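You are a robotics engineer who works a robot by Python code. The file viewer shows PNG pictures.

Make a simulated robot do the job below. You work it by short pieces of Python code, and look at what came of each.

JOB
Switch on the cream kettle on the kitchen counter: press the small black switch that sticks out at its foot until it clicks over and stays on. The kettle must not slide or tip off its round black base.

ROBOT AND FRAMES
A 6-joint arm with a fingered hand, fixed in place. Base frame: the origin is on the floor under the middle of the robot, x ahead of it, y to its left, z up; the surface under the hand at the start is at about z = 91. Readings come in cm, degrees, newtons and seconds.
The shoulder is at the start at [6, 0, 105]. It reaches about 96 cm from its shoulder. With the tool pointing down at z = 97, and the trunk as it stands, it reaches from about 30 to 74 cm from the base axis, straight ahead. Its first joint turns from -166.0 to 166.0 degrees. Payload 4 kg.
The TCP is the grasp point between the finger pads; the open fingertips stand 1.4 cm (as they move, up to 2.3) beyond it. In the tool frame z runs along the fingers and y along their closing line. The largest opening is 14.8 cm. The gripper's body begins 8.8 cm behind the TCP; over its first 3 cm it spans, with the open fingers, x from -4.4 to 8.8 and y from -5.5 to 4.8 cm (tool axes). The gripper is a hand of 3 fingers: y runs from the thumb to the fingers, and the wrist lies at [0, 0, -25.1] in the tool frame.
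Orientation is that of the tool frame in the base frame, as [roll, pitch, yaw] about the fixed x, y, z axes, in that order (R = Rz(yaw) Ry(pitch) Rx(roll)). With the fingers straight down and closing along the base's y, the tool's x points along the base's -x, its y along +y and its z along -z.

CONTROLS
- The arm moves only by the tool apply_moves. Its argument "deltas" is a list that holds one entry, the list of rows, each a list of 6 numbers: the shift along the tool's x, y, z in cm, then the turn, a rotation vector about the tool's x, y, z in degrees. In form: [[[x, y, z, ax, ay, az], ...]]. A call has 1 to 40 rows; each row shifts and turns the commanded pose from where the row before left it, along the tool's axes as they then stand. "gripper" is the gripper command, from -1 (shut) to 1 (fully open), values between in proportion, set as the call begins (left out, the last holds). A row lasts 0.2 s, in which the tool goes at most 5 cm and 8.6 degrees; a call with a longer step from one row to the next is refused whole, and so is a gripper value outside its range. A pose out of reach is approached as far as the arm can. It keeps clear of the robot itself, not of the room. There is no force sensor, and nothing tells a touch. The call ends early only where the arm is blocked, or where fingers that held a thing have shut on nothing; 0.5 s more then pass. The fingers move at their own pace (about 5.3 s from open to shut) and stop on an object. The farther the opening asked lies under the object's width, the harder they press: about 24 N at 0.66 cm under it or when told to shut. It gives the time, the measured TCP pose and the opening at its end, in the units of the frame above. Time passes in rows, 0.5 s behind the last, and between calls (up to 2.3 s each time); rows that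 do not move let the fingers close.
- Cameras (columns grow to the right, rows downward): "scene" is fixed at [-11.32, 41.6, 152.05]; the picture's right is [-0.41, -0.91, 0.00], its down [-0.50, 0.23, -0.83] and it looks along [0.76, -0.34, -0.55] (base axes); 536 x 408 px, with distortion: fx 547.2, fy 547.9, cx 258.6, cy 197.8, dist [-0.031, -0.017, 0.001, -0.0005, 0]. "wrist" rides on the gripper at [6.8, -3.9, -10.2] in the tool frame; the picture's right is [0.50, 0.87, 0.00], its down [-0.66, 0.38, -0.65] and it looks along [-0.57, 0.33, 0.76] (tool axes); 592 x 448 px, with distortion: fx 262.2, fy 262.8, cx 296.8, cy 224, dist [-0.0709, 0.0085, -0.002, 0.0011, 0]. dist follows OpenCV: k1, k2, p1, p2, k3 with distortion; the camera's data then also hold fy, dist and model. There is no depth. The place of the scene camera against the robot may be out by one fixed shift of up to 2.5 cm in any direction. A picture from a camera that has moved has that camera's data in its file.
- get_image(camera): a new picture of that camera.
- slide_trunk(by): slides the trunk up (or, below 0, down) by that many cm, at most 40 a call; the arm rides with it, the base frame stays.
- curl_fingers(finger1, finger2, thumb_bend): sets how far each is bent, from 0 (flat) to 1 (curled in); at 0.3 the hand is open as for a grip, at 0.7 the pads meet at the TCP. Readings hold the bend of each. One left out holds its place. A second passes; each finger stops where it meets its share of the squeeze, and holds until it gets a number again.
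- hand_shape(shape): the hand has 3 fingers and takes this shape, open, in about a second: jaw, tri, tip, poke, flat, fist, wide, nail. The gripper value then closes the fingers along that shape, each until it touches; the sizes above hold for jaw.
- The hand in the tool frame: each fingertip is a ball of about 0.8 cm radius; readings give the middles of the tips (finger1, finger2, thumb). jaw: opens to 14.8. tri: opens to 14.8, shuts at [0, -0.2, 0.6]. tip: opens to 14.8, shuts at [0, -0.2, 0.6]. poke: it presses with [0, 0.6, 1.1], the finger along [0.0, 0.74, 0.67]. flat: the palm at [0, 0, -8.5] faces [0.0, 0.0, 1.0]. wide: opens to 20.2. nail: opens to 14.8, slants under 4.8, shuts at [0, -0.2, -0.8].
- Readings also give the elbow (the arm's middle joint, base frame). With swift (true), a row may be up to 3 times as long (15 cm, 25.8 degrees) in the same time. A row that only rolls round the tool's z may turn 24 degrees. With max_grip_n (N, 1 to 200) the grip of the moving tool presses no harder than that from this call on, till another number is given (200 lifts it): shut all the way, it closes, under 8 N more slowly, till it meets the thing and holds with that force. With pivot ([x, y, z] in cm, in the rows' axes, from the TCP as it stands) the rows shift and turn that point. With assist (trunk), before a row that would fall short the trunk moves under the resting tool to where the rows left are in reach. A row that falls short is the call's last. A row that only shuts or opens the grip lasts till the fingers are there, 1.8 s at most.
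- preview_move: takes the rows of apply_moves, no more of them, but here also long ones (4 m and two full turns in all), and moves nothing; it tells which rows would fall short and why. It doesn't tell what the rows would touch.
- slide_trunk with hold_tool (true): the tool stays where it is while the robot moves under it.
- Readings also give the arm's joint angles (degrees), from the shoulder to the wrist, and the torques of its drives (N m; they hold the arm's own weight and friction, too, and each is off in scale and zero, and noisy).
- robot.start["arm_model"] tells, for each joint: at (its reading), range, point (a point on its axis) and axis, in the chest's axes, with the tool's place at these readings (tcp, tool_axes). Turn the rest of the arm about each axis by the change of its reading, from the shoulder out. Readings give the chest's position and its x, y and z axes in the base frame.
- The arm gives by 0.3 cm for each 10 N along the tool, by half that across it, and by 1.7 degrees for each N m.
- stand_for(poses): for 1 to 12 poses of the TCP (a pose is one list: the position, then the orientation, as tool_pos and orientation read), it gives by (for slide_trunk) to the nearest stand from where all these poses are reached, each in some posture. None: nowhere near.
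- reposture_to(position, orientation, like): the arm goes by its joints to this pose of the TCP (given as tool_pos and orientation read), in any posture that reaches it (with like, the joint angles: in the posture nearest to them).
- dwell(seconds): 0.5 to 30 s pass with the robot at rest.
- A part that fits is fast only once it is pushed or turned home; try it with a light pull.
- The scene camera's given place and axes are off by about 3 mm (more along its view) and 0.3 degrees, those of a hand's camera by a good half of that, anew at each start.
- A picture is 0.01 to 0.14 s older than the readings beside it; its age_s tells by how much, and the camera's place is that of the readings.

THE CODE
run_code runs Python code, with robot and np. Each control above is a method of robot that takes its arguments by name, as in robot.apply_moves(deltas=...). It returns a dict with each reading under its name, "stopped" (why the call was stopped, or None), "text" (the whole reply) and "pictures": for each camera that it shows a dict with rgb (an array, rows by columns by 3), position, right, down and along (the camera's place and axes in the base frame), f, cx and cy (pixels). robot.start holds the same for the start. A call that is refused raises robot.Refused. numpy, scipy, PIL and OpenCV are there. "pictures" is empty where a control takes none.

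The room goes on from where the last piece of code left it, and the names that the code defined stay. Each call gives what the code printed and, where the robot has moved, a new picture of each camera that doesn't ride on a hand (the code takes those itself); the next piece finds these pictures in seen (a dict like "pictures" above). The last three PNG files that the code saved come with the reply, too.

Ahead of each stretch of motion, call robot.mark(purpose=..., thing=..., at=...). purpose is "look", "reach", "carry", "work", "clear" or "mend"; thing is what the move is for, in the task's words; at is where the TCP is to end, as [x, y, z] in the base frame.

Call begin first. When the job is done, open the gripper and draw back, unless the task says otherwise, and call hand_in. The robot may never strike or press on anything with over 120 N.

Request:
begin()

```text
The code runs in /workdir/runs/start0.
time: 0.0
tool_pos: [34.52, 28.24, 127.11]
orientation: [180.0, 0.1, 179.9]
width: 14.79
shape: jaw
bend: [0.3, 0.3, 0.3]
fingertips: [[7.03, 4.06, 0.6], [-7.07, 4.12, 0.65], [0.01, -8.27, 0.58]]
joint angles: [-44.7, 9.4, 0.0, 70.6, -43.5, 124.5, -88.8]
joint torques: [1.17, -12.75, 1.16, -6.61, -0.11, -0.06, -0.04]
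elbow: [12.82, 7.23, 143.08]
trunk travel left (down, up): [-48.1, 10.9]
chest position: [-0.03, 0.1, 104.97]
chest axes: [[1.0, -0.0004, 0.0], [0.0004, 1.0, -0.0009], [0.0, 0.0009, 1.0]]
at 0 s; pictures: scene
```

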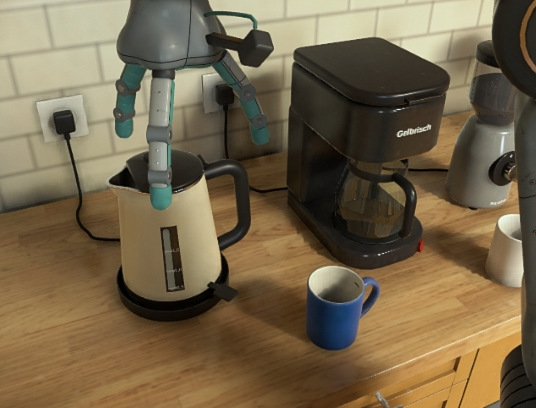

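```python
from PIL import Image
import cv2
print(robot.start.keys())
print(robot.start['arm_model'])
s=robot.get_image(camera='scene'); w=robot.get_image(camera='wrist')
S=s['pictures']['scene']; W=w['pictures']['wrist']
for P in (S,W): print({k:v for k,v in P.items() if k!='rgb'})
Image.fromarray(S['rgb']).resize((1608,1224),Image.LANCZOS).save('s.png')
Image.fromarray(W['rgb']).resize((1184,896),Image.LANCZOS).save('w.png')
Image.fromarray(S['rgb'][230:340,150:270]).resize((1200,1100),Image.BICUBIC).save('sc.png')
```

```text
dict_keys(['stopped', 'text', 'time', 'tool_pos', 'orientation', 'width', 'shape', 'bend', 'fingertips', 'joint angles', 'joint torques', 'elbow', 'trunk travel left (down, up)', 'chest position', 'chest axes', 'pictures', 'arm_model'])
{'at': [-44.68, 9.35, 0.0, 70.57, -43.54, 124.52, -88.83], 'range': [[-164.0, 164.0], [-84.0, 118.0], [0.0, 0.0], [2.0, 147.0], [-164.0, 164.0], [-164.0, 164.0], [-172.0, 172.0]], 'point': [[6.0, -0.08, -16.55], [6.0, -0.09, 0.05], [7.36, 1.24, 11.66], [13.17, 6.97, 38.14], [19.69, 13.41, 43.59], [34.54, 28.09, 47.32], [34.54, 28.1, 40.32]], 'axis': [[0.0, 0.0009, -1.0], [-0.7032, 0.711, 0.0006], [0.0, 0.0, 0.0], [-0.7032, 0.711, 0.0006], [0.7, 0.6922, 0.1756], [-0.0171, 0.8664, -0.499], [-0.0001, 0.0014, -1.0]], 'slides': [False, False, False, False, False, False, False], 'tcp': [34.54, 28.12, 22.25], 'tool_axes': [[-1.0, 0.0008, 0.0001], [0.0008, 1.0, 0.0014], [-0.0001, 0.0014, -1.0]]}
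{'position': array([-11.32,  41.6 , 152.05]), 'right': array([-0.4089, -0.9126,  0.    ]), 'down': array([-0.5035,  0.2256, -0.834 ]), 'along': array([ 0.7611, -0.341 , -0.5518]), 'f': 547.2, 'cx': 258.6, 'cy': 197.8, 'fy': 547.9, 'dist': array([-0.031 , -0.017 ,  0.001 , -0.0005,  0.    ]), 'model': 'radial', 'age_s': 0.045}
{'position': array([ 27.81,  24.5 , 137.36]), 'right': array([-4.985e-01,  8.669e-01, -8.000e-04]), 'down': array([0.6557, 0.3777, 0.6538]), 'along': array([ 0.567 ,  0.3253, -0.7567]), 'f': 262.2, 'cx': 296.8, 'cy': 224.0, 'fy': 262.8, 'dist': array([-0.0709,  0.0085, -0.002 ,  0.0011,  0.    ]), 'model': 'radial', 'age_s': 0.034}
at 0 s; pictures: s.png, w.png, sc.png
```

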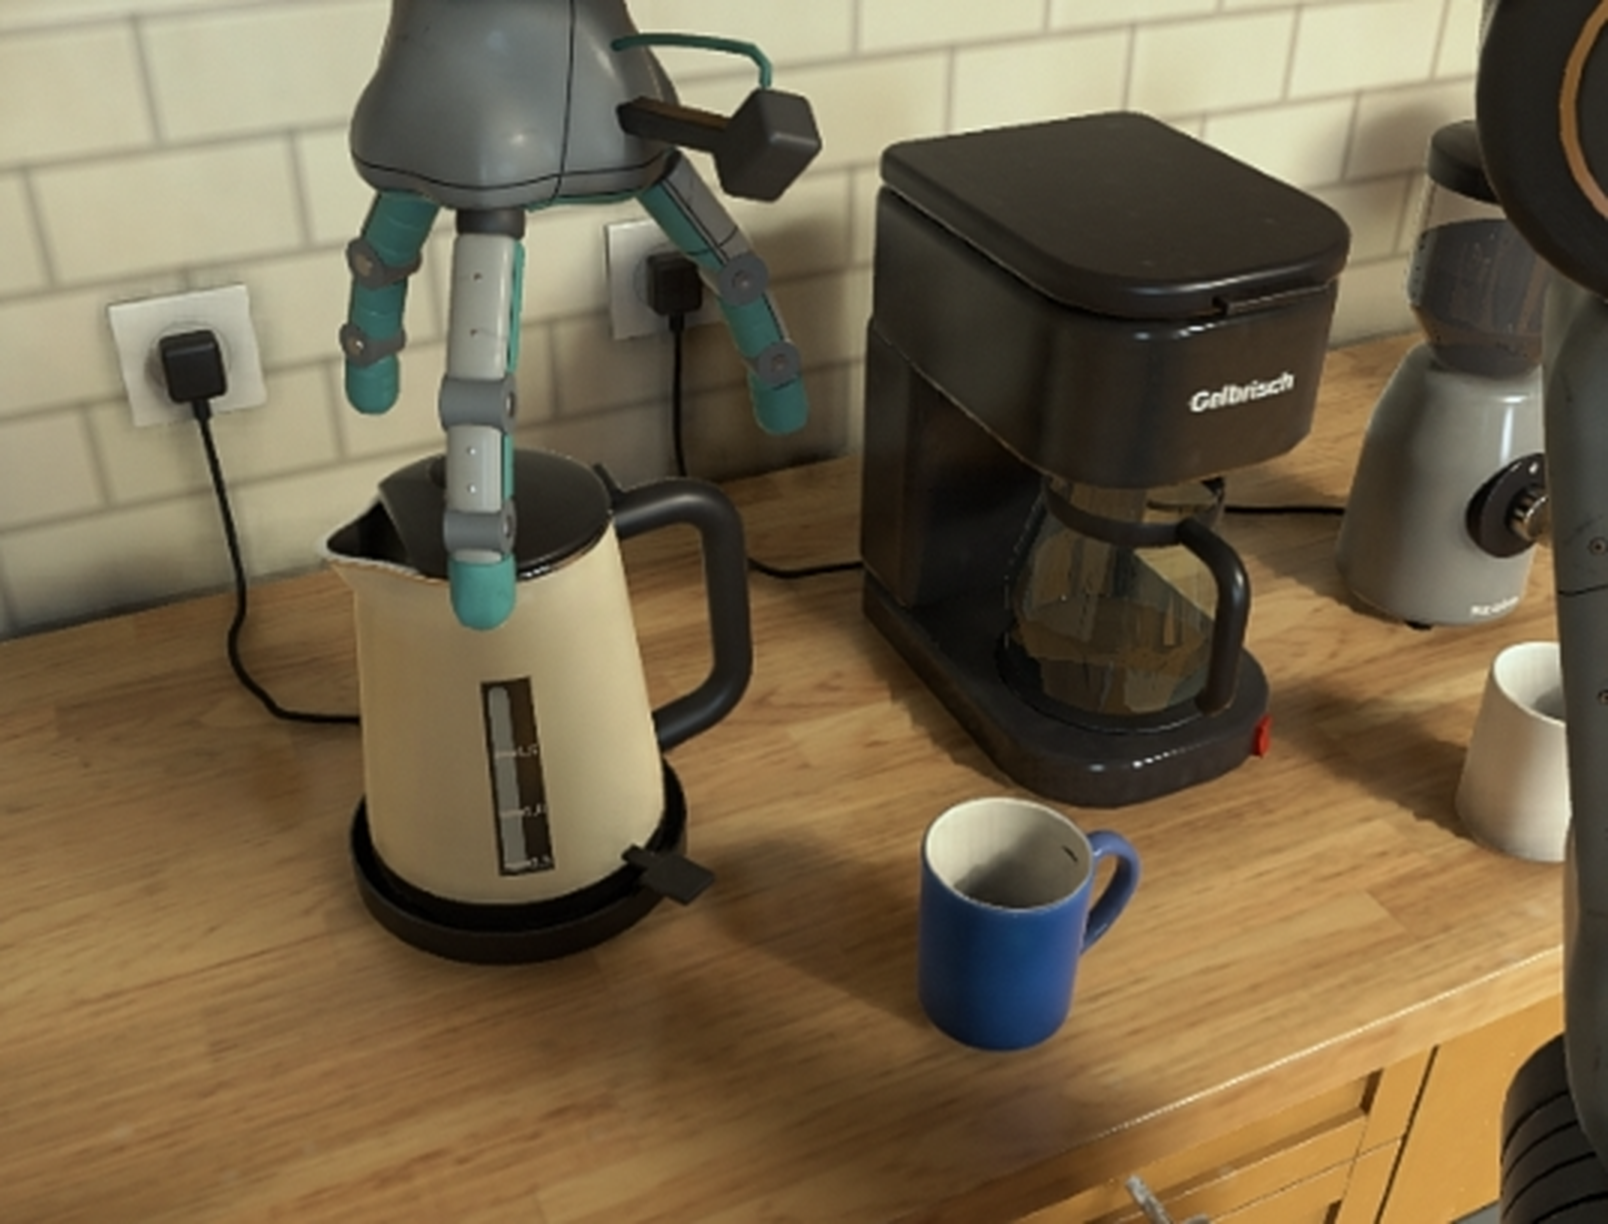

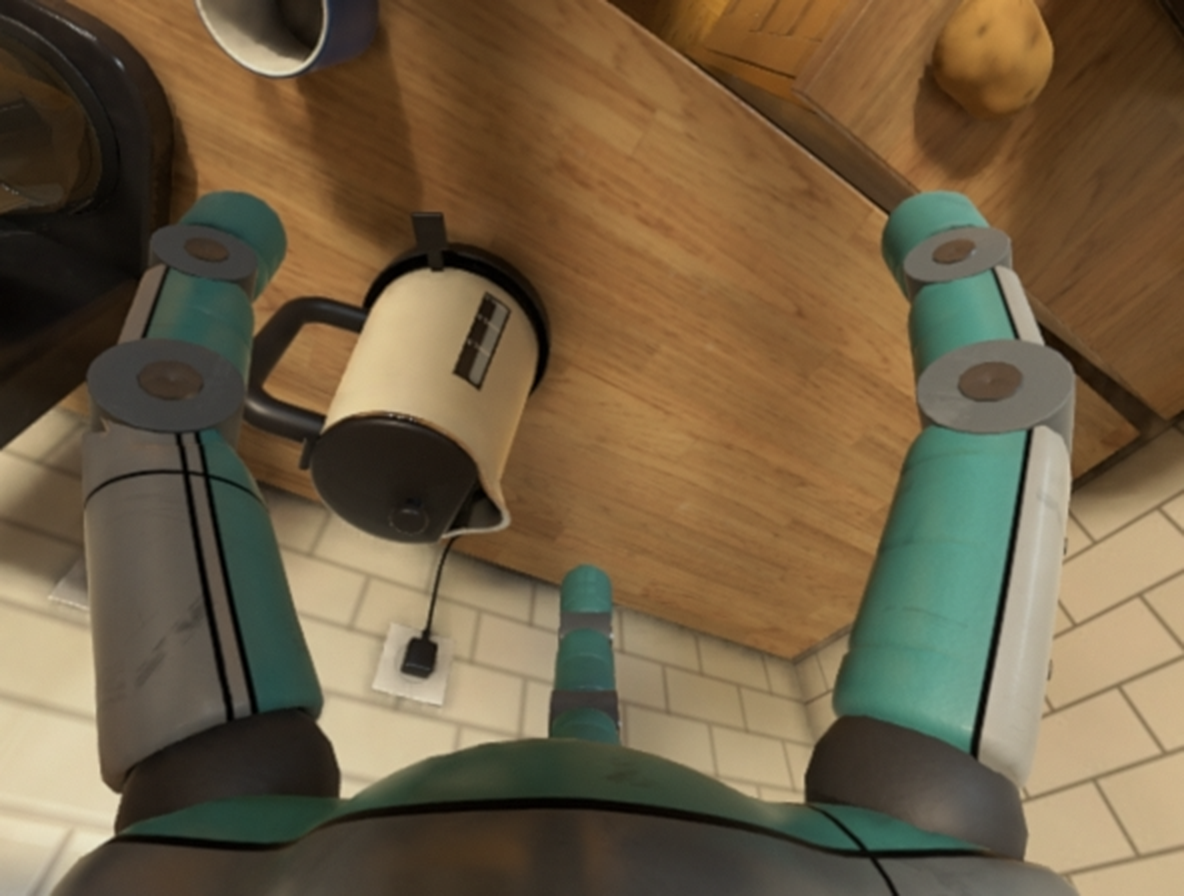

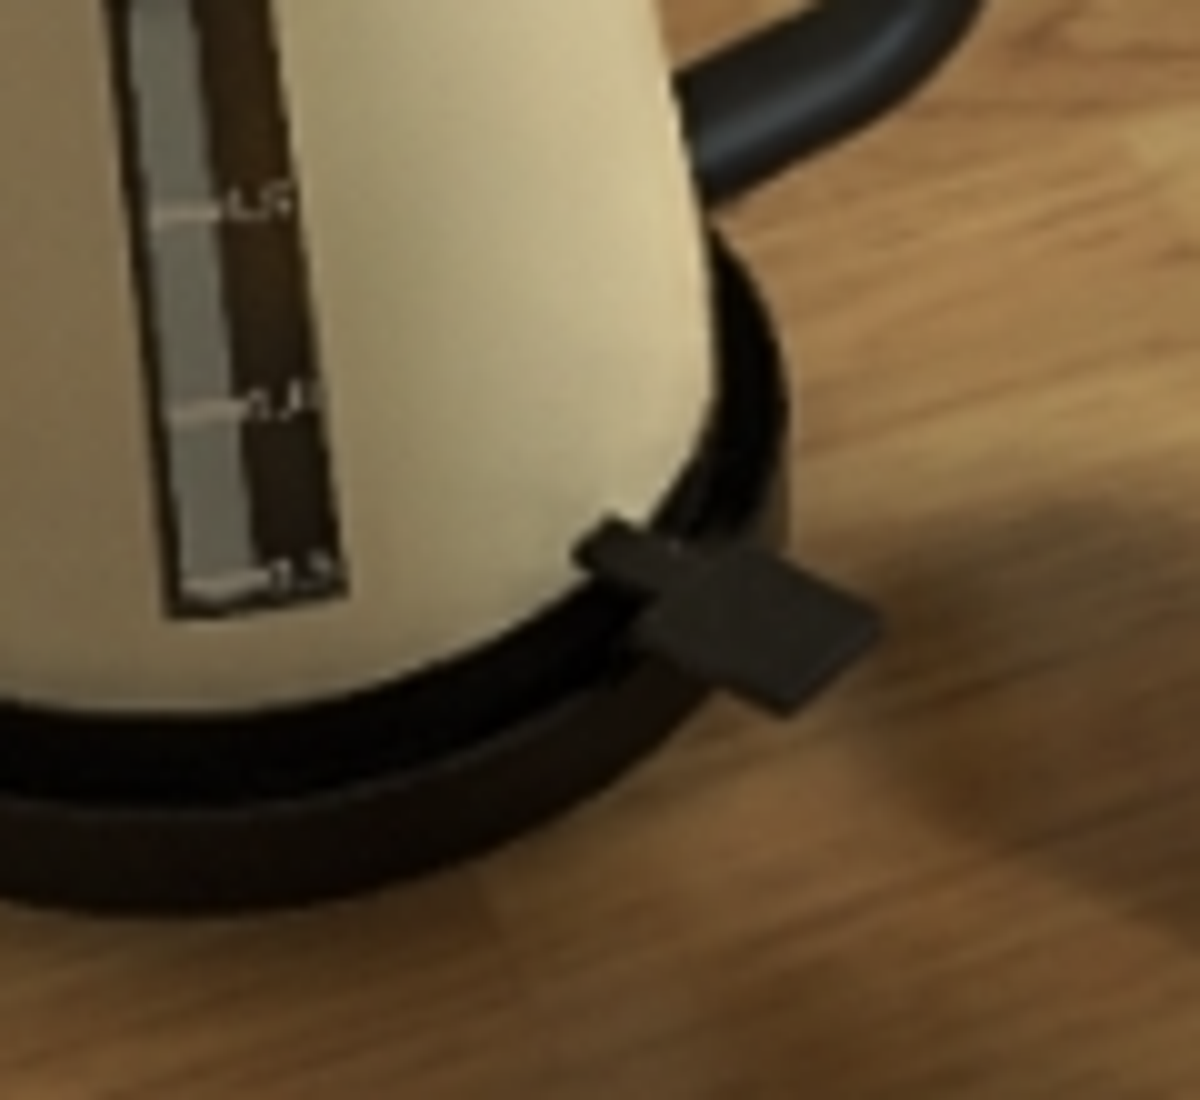

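```python
from scipy.spatial.transform import Rotation as Rot
from scipy.optimize import least_squares
from PIL import ImageDraw
np.set_printoptions(precision=2,suppress=True)
def K(P): return np.array([[P['f'],0,P['cx']],[0,P['fy'],P['cy']],[0,0,1.]])
def RC(P): return np.stack([P['right'],P['down'],P['along']])
def proj(P,X,sh=np.zeros(3)):
    X=np.atleast_2d(np.array(X,float)); c=(X-P['position']-sh)@RC(P).T
    return cv2.projectPoints(c,np.zeros(3),np.zeros(3),K(P),np.array(P['dist']))[0].reshape(-1,2)
def ray(P,uv):
    n=cv2.undistortPoints(np.array([[uv]],float),K(P),np.array(P['dist'])).ravel()
    d=RC(P).T@np.array([n[0],n[1],1]); return d/np.linalg.norm(d)
def onz(P,uv,z,sh=np.zeros(3)):
    d=ray(P,uv); o=P['position']+sh; return o+d*(z-o[2])/d[2]
def tri(obs):
    A=np.zeros((3,3));b=np.zeros(3)
    for o,d in obs:
        M=np.eye(3)-np.outer(d,d);A+=M;b+=M@o
    X=np.linalg.solve(A,b)
    return X,[np.linalg.norm(np.cross(X-o,d)) for o,d in obs]
def crop(P,box,k,name,pts=None,gamma=1.0):
    x0,y0,x1,y1=box
    a=(255*(P['rgb'][y0:y1,x0:x1]/255.)**gamma).astype(np.uint8)
    im=Image.fromarray(a).resize(((x1-x0)*k,(y1-y0)*k),Image.BICUBIC)
    d=ImageDraw.Draw(im)
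    if pts is not None:
        for u,v in pts:
            x=(u-x0+.5)*k;y=(v-y0+.5)*k; d.ellipse([x-3,y-3,x+3,y+3],outline=(255,0,0))
    im.save(name)
def pose(r): return np.array(r['tool_pos']),Rot.from_euler('xyz',r['orientation'],degrees=True).as_matrix()
p0,R0=pose(robot.start)
tips=p0+np.array(robot.start['fingertips'])@R0.T
print(tips, proj(S,tips), proj(W,tips))
crop(S,(100,100,290,220),7,'a.png',proj(S,tips))
crop(W,(170,90,280,170),12,'b.png',gamma=.6)
crop(S,(195,272,250,312),22,'c.png',gamma=.6)
```

```text
[[ 27.5   32.31 126.5 ]
 [ 41.6   32.35 126.47]
 [ 34.5   19.97 126.53]] [[172.18 193.96]
 [133.39 127.54]
 [268.35 133.03]] [[462.57 119.47]
 [295.96 292.57]
 [123.8  118.16]]
at 0 s; pictures: a.png, b.png, c.png
```

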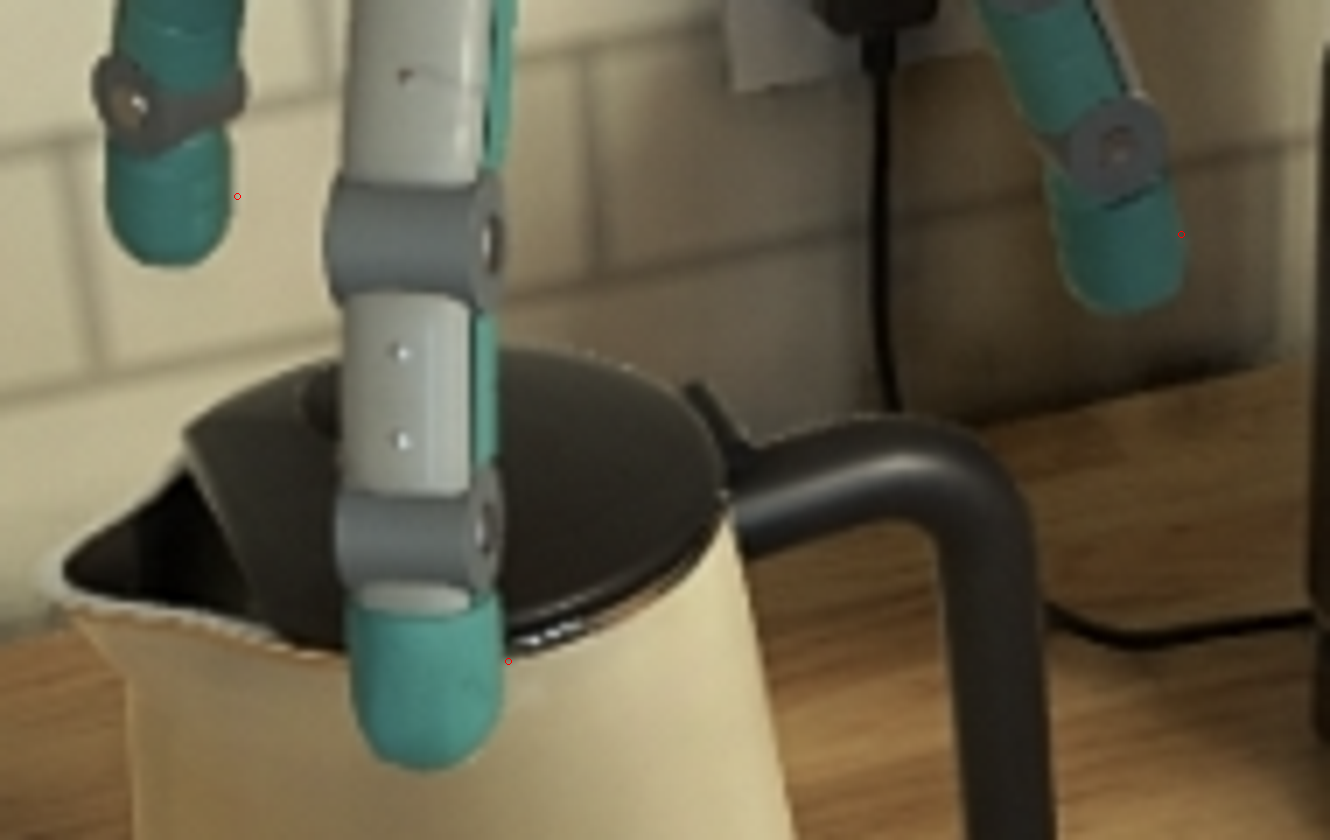

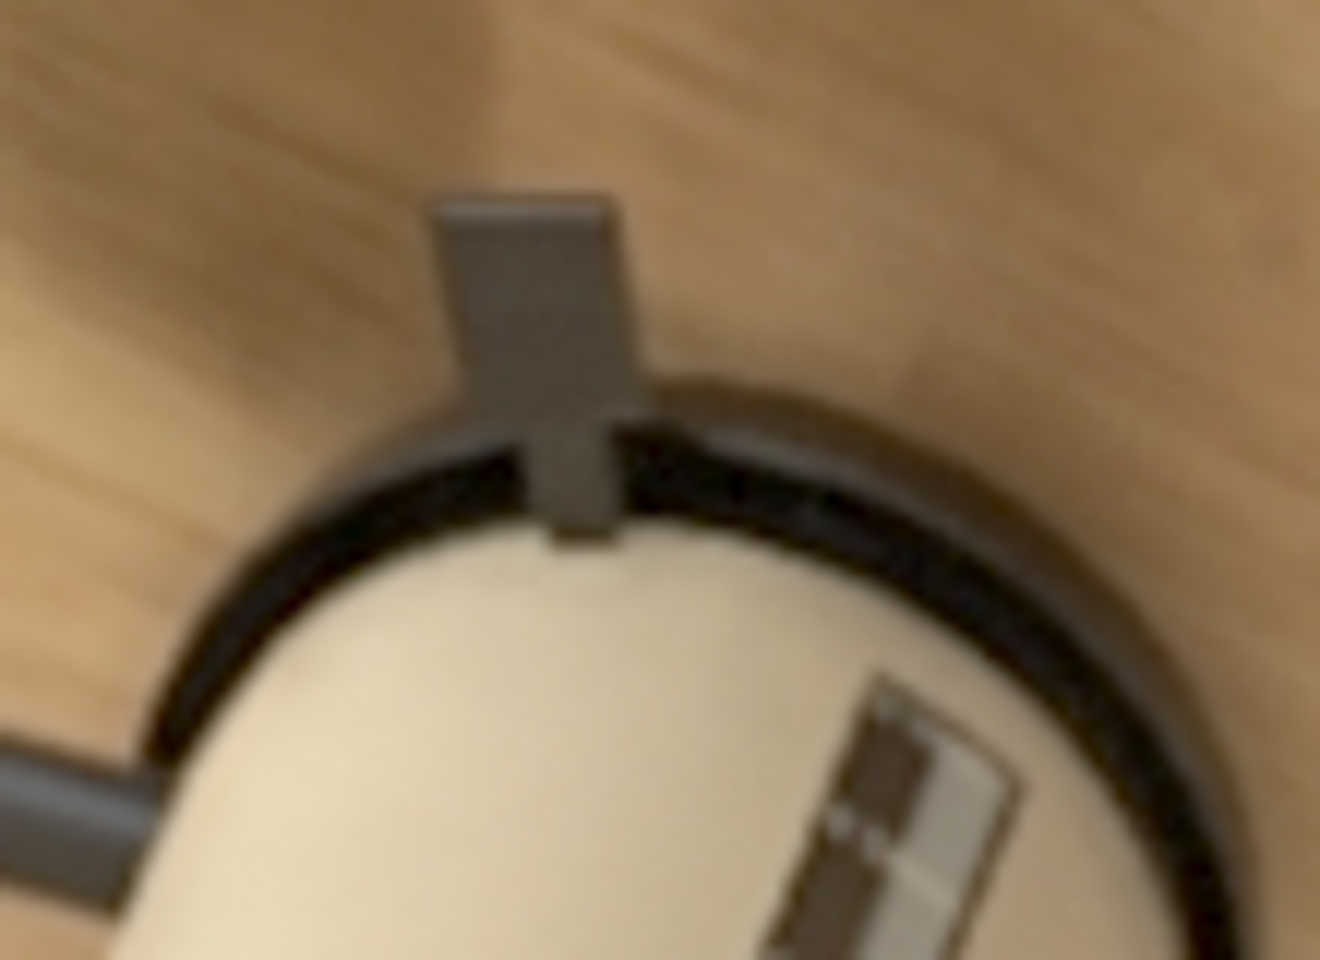

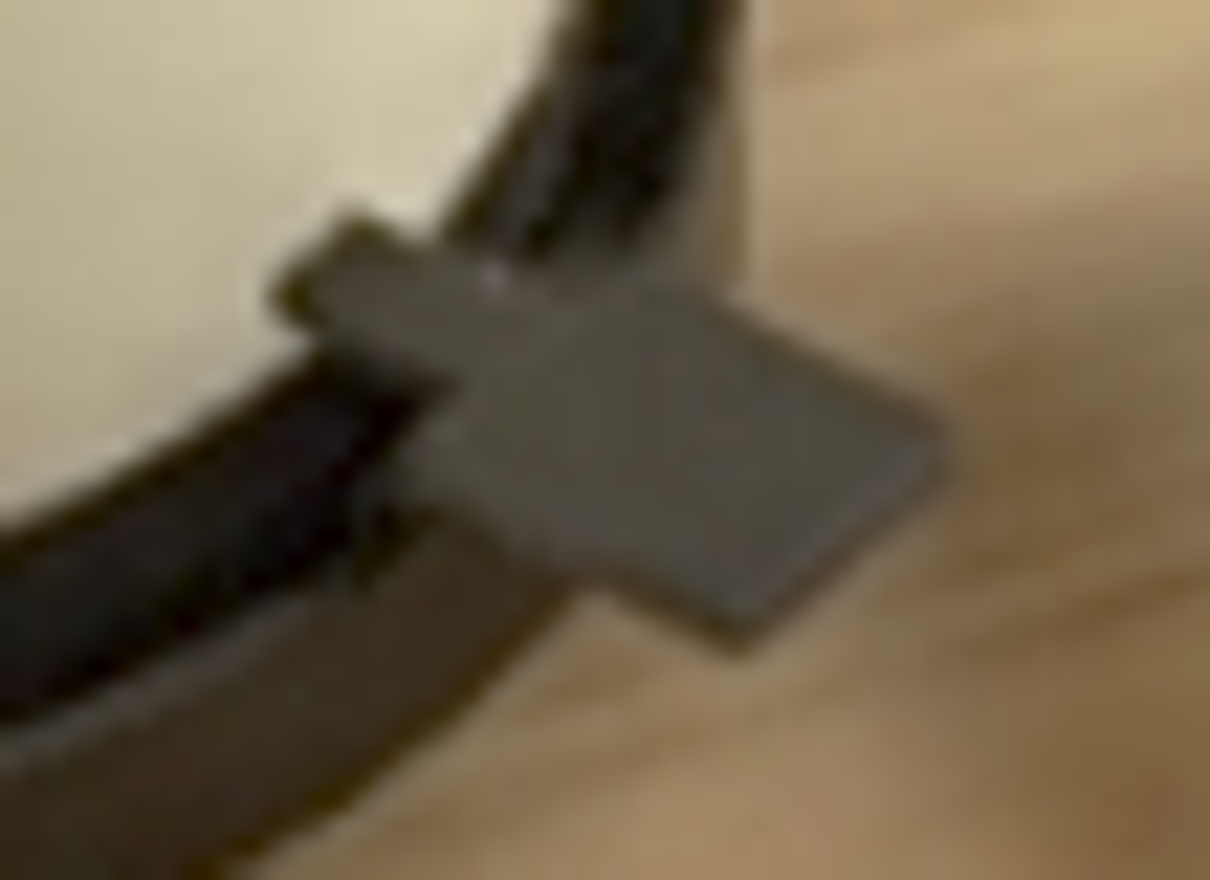

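```python
def uc(x,y,x0,y0,k): return np.array([x0+x/k-.5,y0+y/k-.5])
tipS=np.array([uc(425,695,100,100,7),uc(168,205,100,100,7),uc(1122,252,100,100,7)])
pairs={
 'swA':(uc(945,432,195,272,22),uc(432,208,170,90,12)),
 'swB':(uc(738,622,195,272,22),uc(615,205,170,90,12)),
 'rootA':(uc(352,210,195,272,22),uc(552,548,170,90,12)),
 'rootB':(uc(272,288,195,272,22),uc(620,546,170,90,12)),
 'winBR':(uc(348,596,150,230,10),uc(878,675,170,90,12)),
 'winBL':(uc(167,620,150,230,10),uc(1025,778,170,90,12)),
 'winTR':(uc(528,677,0,0,3),uc(453,373,0,0,2)),
 'winTL':(uc(481,683,0,0,3),uc(480,390,0,0,2)),
 'spout':(uc(322,548,0,0,3),uc(508,525,0,0,2)),
 'sockTL':(uc(107,303,0,0,3),uc(443,706,0,0,2)),
 'sockTR':(uc(246,284,0,0,3),uc(373,688,0,0,2)),
 'sockBR':(uc(266,402,0,0,3),uc(390,622,0,0,2)),
}
def res(x):
    sh=x[:3]; r=list((proj(S,tips,sh)-tipS).ravel())
    for i,(a,b) in enumerate(pairs.values()):
        X=x[3+3*i:6+3*i]
        r+=list(proj(S,X,sh)[0]-a)+list(proj(W,X)[0]-b)
    return np.array(r)
x0=np.concatenate([np.zeros(3)]+[tri([(S['position'],ray(S,a)),(W['position'],ray(W,b))])[0] for a,b in pairs.values()])
o=least_squares(res,x0); sh=o.x[:3]; print(sh,o.fun)
for i,k in enumerate(pairs): print(k,o.x[3+3*i:6+3*i])
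o2=least_squares(lambda s:(proj(S,tips,s)-tipS).ravel(),np.zeros(3)); print(o2.x,o2.fun)
# mug
for z in (99,100,101):
    print(z,[onz(S,uc(*q,0,0,3),z,sh) for q in [(922,850),(1095,860),(1000,798),(1015,910)]], onz(W,uc(275,77,0,0,2),z))
print('mug foot',onz(S,uc(1000,1050,0,0,3),91,sh))
print('base foot',[onz(S,uc(*q,0,0,3),91,sh) for q in [(500,965),(400,935),(600,945),(660,900),(360,890)]])
```

```text
[ 0.26 -1.17 -0.1 ] [-0.64 -1.15 -0.75  0.99 -0.78 -0.15  0.64  0.01  0.42  0.43  0.26  0.01
  0.17  0.19  0.72  0.1   0.46  0.57  0.53  0.08  0.34  0.43 -0.06 -0.02
 -0.04 -0.06  0.59  0.19  0.36  0.59  0.49  0.19  0.25  0.45  0.42  0.2
  0.2   0.42 -0.42 -0.46 -0.13 -0.65  0.07  0.34 -0.08  0.41  0.01  0.03
 -0.01  0.04  0.16  0.32  0.    0.44]
swA [45.9  18.3  94.72]
swB [44.59 20.39 94.92]
rootA [49.54 21.27 94.83]
rootB [49.03 22.07 94.83]
winBR [48.48 25.86 95.82]
winBL [48.94 28.4  95.88]
winTR [ 49.73  25.81 106.7 ]
winTL [ 50.06  27.96 106.78]
spout [ 55.97  33.4  112.25]
sockTL [ 89.87  39.81 112.04]
sockTR [ 89.66  31.55 111.95]
sockBR [ 91.84  31.47 102.68]
[ 0.59 -1.19 -0.26] [ 0.02 -0.67 -0.44  0.96  0.4  -0.14]
99 [array([39.21, 10.39, 99.  ]), array([35.26,  3.29, 99.  ]), array([40.95,  5.09, 99.  ]), array([33.95,  8.44, 99.  ])] [40.07  8.46 99.  ]
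100 [array([ 38.26,  10.96, 100.  ]), array([ 34.38,   3.99, 100.  ]), array([ 39.97,   5.76, 100.  ]), array([ 33.1 ,   9.04, 100.  ])] [ 39.75   8.88 100.  ]
101 [array([ 37.31,  11.52, 101.  ]), array([ 33.51,   4.69, 101.  ]), array([ 38.99,   6.43, 101.  ]), array([ 32.25,   9.65, 101.  ])] [ 39.43   9.3  101.  ]
mug foot [32.96  9.1  91.  ]
base foot [array([47.99, 29.25, 91.  ]), array([52.1 , 33.36, 91.  ]), array([47.25, 24.2 , 91.  ]), array([49.04, 20.26, 91.  ]), array([56.22, 34.53, 91.  ])]
at 0 s; pictures: none, as the robot has not moved
```

```python
def Rpress(az,tilt):
    o=np.array([np.cos(np.radians(az)),np.sin(np.radians(az)),0]); t=np.radians(tilt)
    z=-o*np.sin(t)+np.array([0,0,-1])*np.cos(t); y=o*np.cos(t)+np.array([0,0,-1])*np.sin(t)
    return np.stack([np.cross(y,z),y,z],1)
def rows_from(poses,p,R):
    rows=[]
    for q,Q in poses:
        rows.append(list(R.T@(q-p))+list(Rot.from_matrix(R.T@Q).as_rotvec(degrees=True))); p,R=q,Q
    return [[float(v) for v in r] for r in rows]
def path(p,R,q,Q,n):
    rv=Rot.from_matrix(R.T@Q).as_rotvec(); out=[]
    v=np.minimum(1,np.minimum((np.arange(n)+1)/3,(n-np.arange(n))/4)); s=np.cumsum(v)/v.sum()
    for a in s: out.append((p+(q-p)*a,R@Rot.from_rotvec(rv*a).as_matrix()))
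    return out
tipc=np.array([0,0,.56])
for az,t in [(180,30),(190,30),(200,30),(210,30),(190,40)]:
    Q=Rpress(az,t); q=np.array([46.0,19.8,98.5])-Q@tipc
    rows=rows_from(path(p0,R0,q,Q,18),p0,R0)
    print(az,t,Rot.from_matrix(Q).as_euler('xyz',degrees=True),max(np.linalg.norm(r[3:]) for r in rows))
    print(robot.preview_move(deltas=[rows])['text'])
```

```text
180 30 [-150.    0.  -90.] 6.058674923415293
every row is in reach
fingertips at the last pose, as now bent (base frame): [[42.4, 12.7, 96.5], [42.4, 26.9, 96.5], [53.1, 19.8, 102.6]]
190 30 [-150.    0.  -80.] 6.665001947270485
every row is in reach
fingertips at the last pose, as now bent (base frame): [[43.7, 12.2, 96.5], [41.3, 26.2, 96.5], [53.0, 21.0, 102.6]]
200 30 [-150.    0.  -70.] 7.276221354142512
every row is in reach
fingertips at the last pose, as now bent (base frame): [[45.1, 12.0, 96.5], [40.2, 25.3, 96.5], [52.7, 22.3, 102.6]]
210 30 [-150.    0.  -60.] 7.891081909407579
would fall short: row 17 (row 17: joint 6 at its end (1 is at the shoulder); short by 1.1 cm and 4.0 degrees; another posture of the arm reaches the last pose; with assist the robot looks for a place from which the rows are in reach)
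fingertips at the last pose, as now bent (base frame): [[46.5, 11.9, 96.5], [39.3, 24.2, 96.5], [52.1, 23.4, 102.6]]
190 40 [-140.    0.  -80.] 6.82195942468442
every row is in reach
fingertips at the last pose, as now bent (base frame): [[44.2, 12.3, 95.9], [41.7, 26.3, 95.9], [52.2, 20.9, 103.8]]
at 0 s; pictures: scene
```

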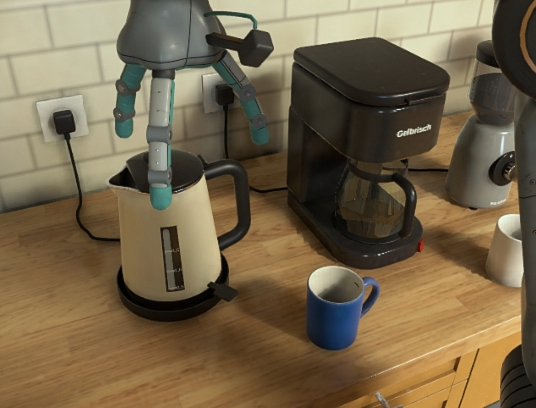

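```python
AM=robot.start['arm_model']; chest=np.array(robot.start['chest position'])
def fk(q):
    T=np.eye(4); pts=[]
    for i in range(7):
        a=np.array(AM['axis'][i]); pt=np.array(AM['point'][i]); pts.append(T[:3,:3]@pt+T[:3,3]+chest)
        if np.linalg.norm(a)<.5: continue
        Ri=Rot.from_rotvec(a/np.linalg.norm(a)*np.radians(q[i]-AM['at'][i])).as_matrix()
        Ti=np.eye(4);Ti[:3,:3]=Ri;Ti[:3,3]=pt-Ri@pt; T=T@Ti
    return T[:3,:3]@np.array(AM['tcp'])+T[:3,3]+chest, T[:3,:3]@np.array(AM['tool_axes']).T, np.array(pts)
def ik(p,R,q0):
    def f(q):
        a,B,_=fk(q); return np.concatenate([a-p,30*Rot.from_matrix(B.T@R).as_rotvec(),[q[2]]])
    return least_squares(f,q0).x
for az,t in [(170,30),(180,25),(180,30),(180,35),(190,30),(190,40),(200,30)]:
    Q=Rpress(az,t); q=np.array([46.0,19.8,98.5])-Q@tipc
    j=np.array(AM['at']); js=[]
    for pp,RR in path(p0,R0,q,Q,18)+[(q-[0,0,5],Q)]:
        j=ik(pp,RR,j); js.append(j)
    js=np.array(js); print(az,t,js[-2],js[-1],'maxstep',abs(np.diff(js,axis=0)).max(0)); print(fk(j)[2][[3,5]])
```

```text
170 30 [-38.79  12.95  -0.   127.66 -60.39  33.15 -95.54] [-38.78  19.07   0.   131.08 -75.87  27.58 -75.24] maxstep [ 0.96  6.11  0.    4.06 15.48  6.27 20.3 ]
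[[ 18.73  10.23 140.86]
 [ 33.38  22.02 115.69]]
180 25 [ -34.15   11.97    0.    126.6   -42.34   28.27 -122.93] [ -34.15   17.83   -0.    130.26  -57.61   20.18 -102.31] maxstep [ 1.35  5.87  0.    4.18 15.27  8.09 20.62]
[[ 18.88   8.73 141.21]
 [ 35.16  19.8  116.73]]
180 30 [ -36.05   11.19   -0.    130.34  -59.33   25.09 -103.2 ] [-36.04  17.57   0.   133.86 -83.71  20.24 -74.84] maxstep [ 1.37  6.38  0.    4.26 24.38  6.95 28.37]
[[ 18.45   9.06 141.28]
 [ 33.18  19.8  115.69]]
180 35 [-38.02  10.91   0.   133.95 -80.22  25.01 -80.98] [ -38.01   17.86    0.    137.26 -106.61   24.4   -52.4 ] maxstep [ 1.39  6.96  0.    4.35 26.39  7.   28.58]
[[ 18.27   9.59 141.2 ]
 [ 31.3   19.8  114.49]]
190 30 [ -32.68    9.9     0.    132.26  -53.49   17.13 -116.22] [-32.66  16.49   0.   135.84 -95.07  12.89 -71.51] maxstep [ 1.84  6.58  0.    4.47 41.58  7.63 44.71]
[[ 18.38   7.93 141.56]
 [ 33.38  17.57 115.69]]
190 40 [ -35.43    9.44    0.    140.07 -116.98   20.06  -52.2 ] [ -35.42   17.44   -0.    143.24 -143.76   27.56  -27.72] maxstep [ 2.09  7.99  0.    4.81 26.78  7.78 24.49]
[[ 18.47   8.87 141.31]
 [ 29.77  16.94 113.13]]
200 30 [ -28.86    9.18    0.    133.31  -32.43   10.4  -145.43] [ -28.84   15.88    0.    136.93 -120.84    5.89  -54.37] maxstep [ 2.32  6.7   0.    4.68 88.41  8.08 91.06]
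[[ 18.54   6.9  141.71]
 [ 33.95  15.41 115.69]]
at 0 s; pictures: none, as the robot has not moved
```

```python
Q=Rpress(176,30); q=np.array([46.0,19.8,98.0])-Q@tipc
robot.mark(purpose='reach',thing='the small black switch of the kettle',at=[float(v) for v in q])
r=robot.hand_shape(shape='poke'); print(r['text'])
W1=robot.get_image(camera='wrist')['pictures']['wrist']; S1=robot.get_image(camera='scene')['pictures']['scene']
p,R=pose(r); t1=p+np.array(r['fingertips'])@R.T
crop(W1,(0,0,592,448),2,'w.png',proj(W1,t1)); crop(S1,(80,0,300,220),5,'s.png',proj(S1,t1,sh))
```

```text
time: 1.6
tool_pos: [34.43, 28.28, 127.25]
orientation: [-179.9, 0.1, 180.0]
width: 0.01
shape: poke
bend: [0.78, 0.78, 0.94]
fingertips: [[1.58, 0.85, -3.04], [-1.59, 0.84, -3.04], [-0.05, 0.49, 0.49]]
joint angles: [-44.8, 9.4, 0.0, 70.5, -43.7, 124.7, -88.8]
joint torques: [1.17, -12.89, 1.03, -6.43, -0.12, -0.1, -0.02]
elbow: [12.82, 7.23, 143.08]
trunk travel left (down, up): [-48.1, 10.9]
chest position: [-0.03, 0.1, 104.97]
chest axes: [[1.0, 0.0, 0.0], [0.0, 1.0, -0.0009], [0.0, 0.0009, 1.0]]
at 2 s; pictures: scene, w.png, s.png
```

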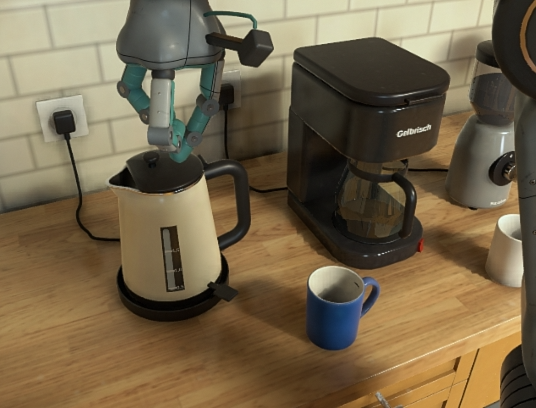

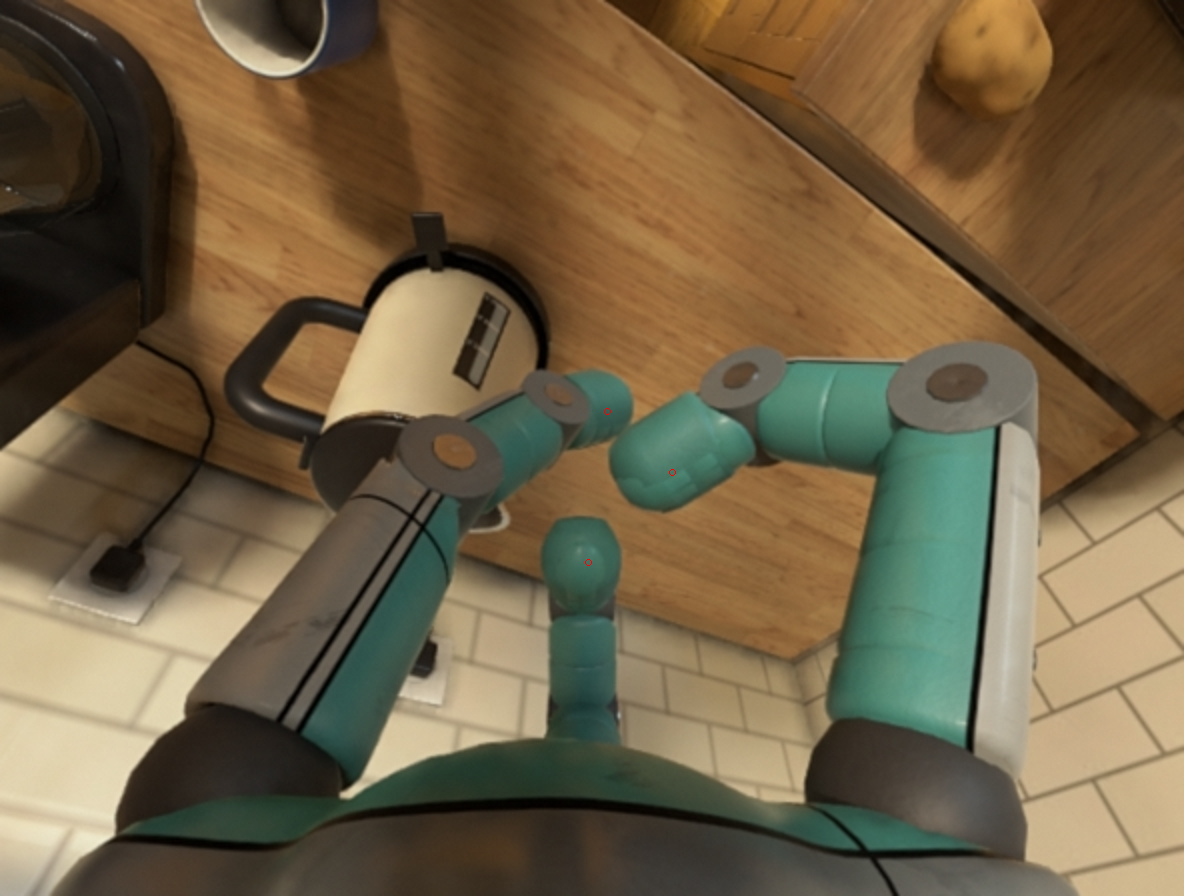

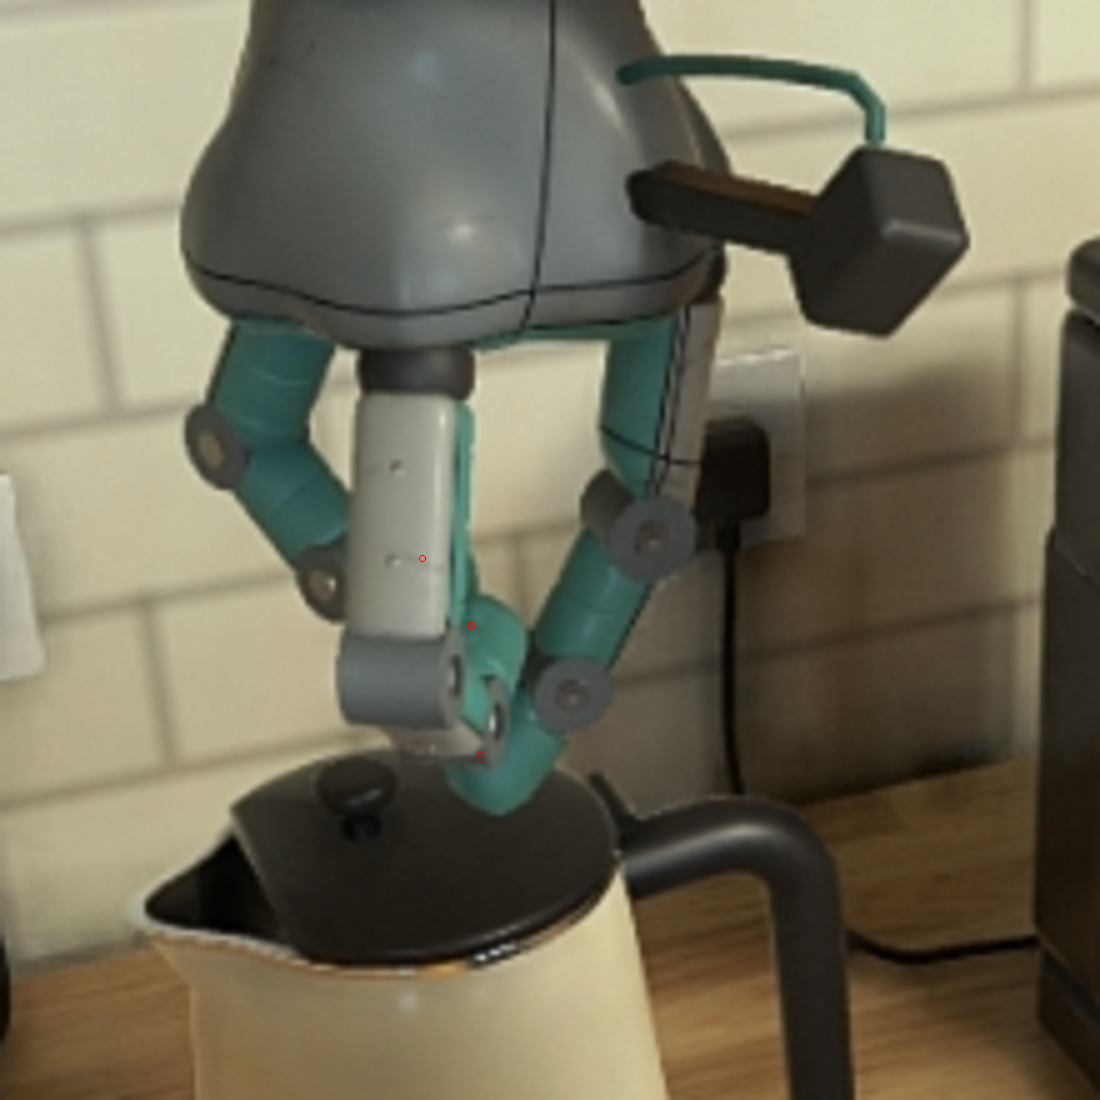

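```python
tipc=np.array([0,.2,.55])
Q=Rpress(176,28); q=np.array([46.0,19.8,97.8])-Q@tipc
pp=path(p,R,q,Q,16)
hp=np.array([[0,.2,.55],[5.8,3.4,-2],[-5.8,3.4,-2],[0,-4,-4.5],[0,-4.7,-9],[3.6,2,-9],[-3.6,2,-9],[7.5,-4.2,-10.5]])
dk=dm=99
for a,A in pp:
    X=a+hp@A.T
    for x in X:
        rk=np.interp(x[2],[94,113],[7.6,6]); dk=min(dk,np.hypot(max(0,np.hypot(x[0]-55.8,x[1]-25.4)-rk),max(0,x[2]-116))-1)
        dm=min(dm,np.hypot(max(0,np.hypot(x[0]-36.5,x[1]-7.5)-4.2),max(0,x[2]-101))-1.2)
print(dk,dm)
rows=rows_from(pp,p,R); pv=robot.preview_move(deltas=[rows])['text']; print(pv)
if dk>1.5 and dm>2 and 'every row' in pv:
    robot.mark(purpose='reach',thing='the small black switch of the kettle',at=[float(v) for v in q])
    r=robot.apply_moves(deltas=[rows]); print(r['text'])
    W2=robot.get_image(camera='wrist')['pictures']['wrist']; S2=robot.get_image(camera='scene')['pictures']['scene']
    p,R=pose(r); sw=o.x[3:15].reshape(4,3)
    pts=np.vstack([sw,p+R@tipc])
    crop(W2,(0,0,592,448),2,'w.png',proj(W2,pts)); crop(W2,(240,110,380,240),9,'wc.png',proj(W2,pts),.6); crop(S2,(110,130,400,360),4,'s.png',proj(S2,pts,sh))
```

```text
2.463585241255256 3.0853665539241124
every row is in reach
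fingertips at the last pose, as now bent (base frame): [[43.8, 18.4, 100.6], [43.8, 21.5, 100.6], [45.8, 19.8, 97.6]]
time: 6.0
tool_pos: [45.86, 19.73, 98.3]
orientation: [-152.3, -0.1, -94.0]
width: 0.01
shape: poke
bend: [0.78, 0.78, 0.89]
fingertips: [[1.66, 0.89, -3.16], [-1.75, 1.02, -3.19], [0.03, -0.06, 0.55]]
joint angles: [-35.9, 12.9, 0.0, 128.1, -54.2, 27.9, -106.1]
joint torques: [1.64, -13.41, 1.05, -5.87, -0.24, -0.11, -0.07]
elbow: [15.99, 7.18, 142.45]
joints allow a turn about the tool's z of: [280.0, -60.0]
trunk travel left (down, up): [-48.1, 10.9]
chest position: [-0.02, 0.09, 104.97]
chest axes: [[1.0, 0.0, -0.0001], [0.0, 1.0, -0.0008], [0.0001, 0.0008, 1.0]]
at 6 s; pictures: scene, w.png, wc.png, s.png
```

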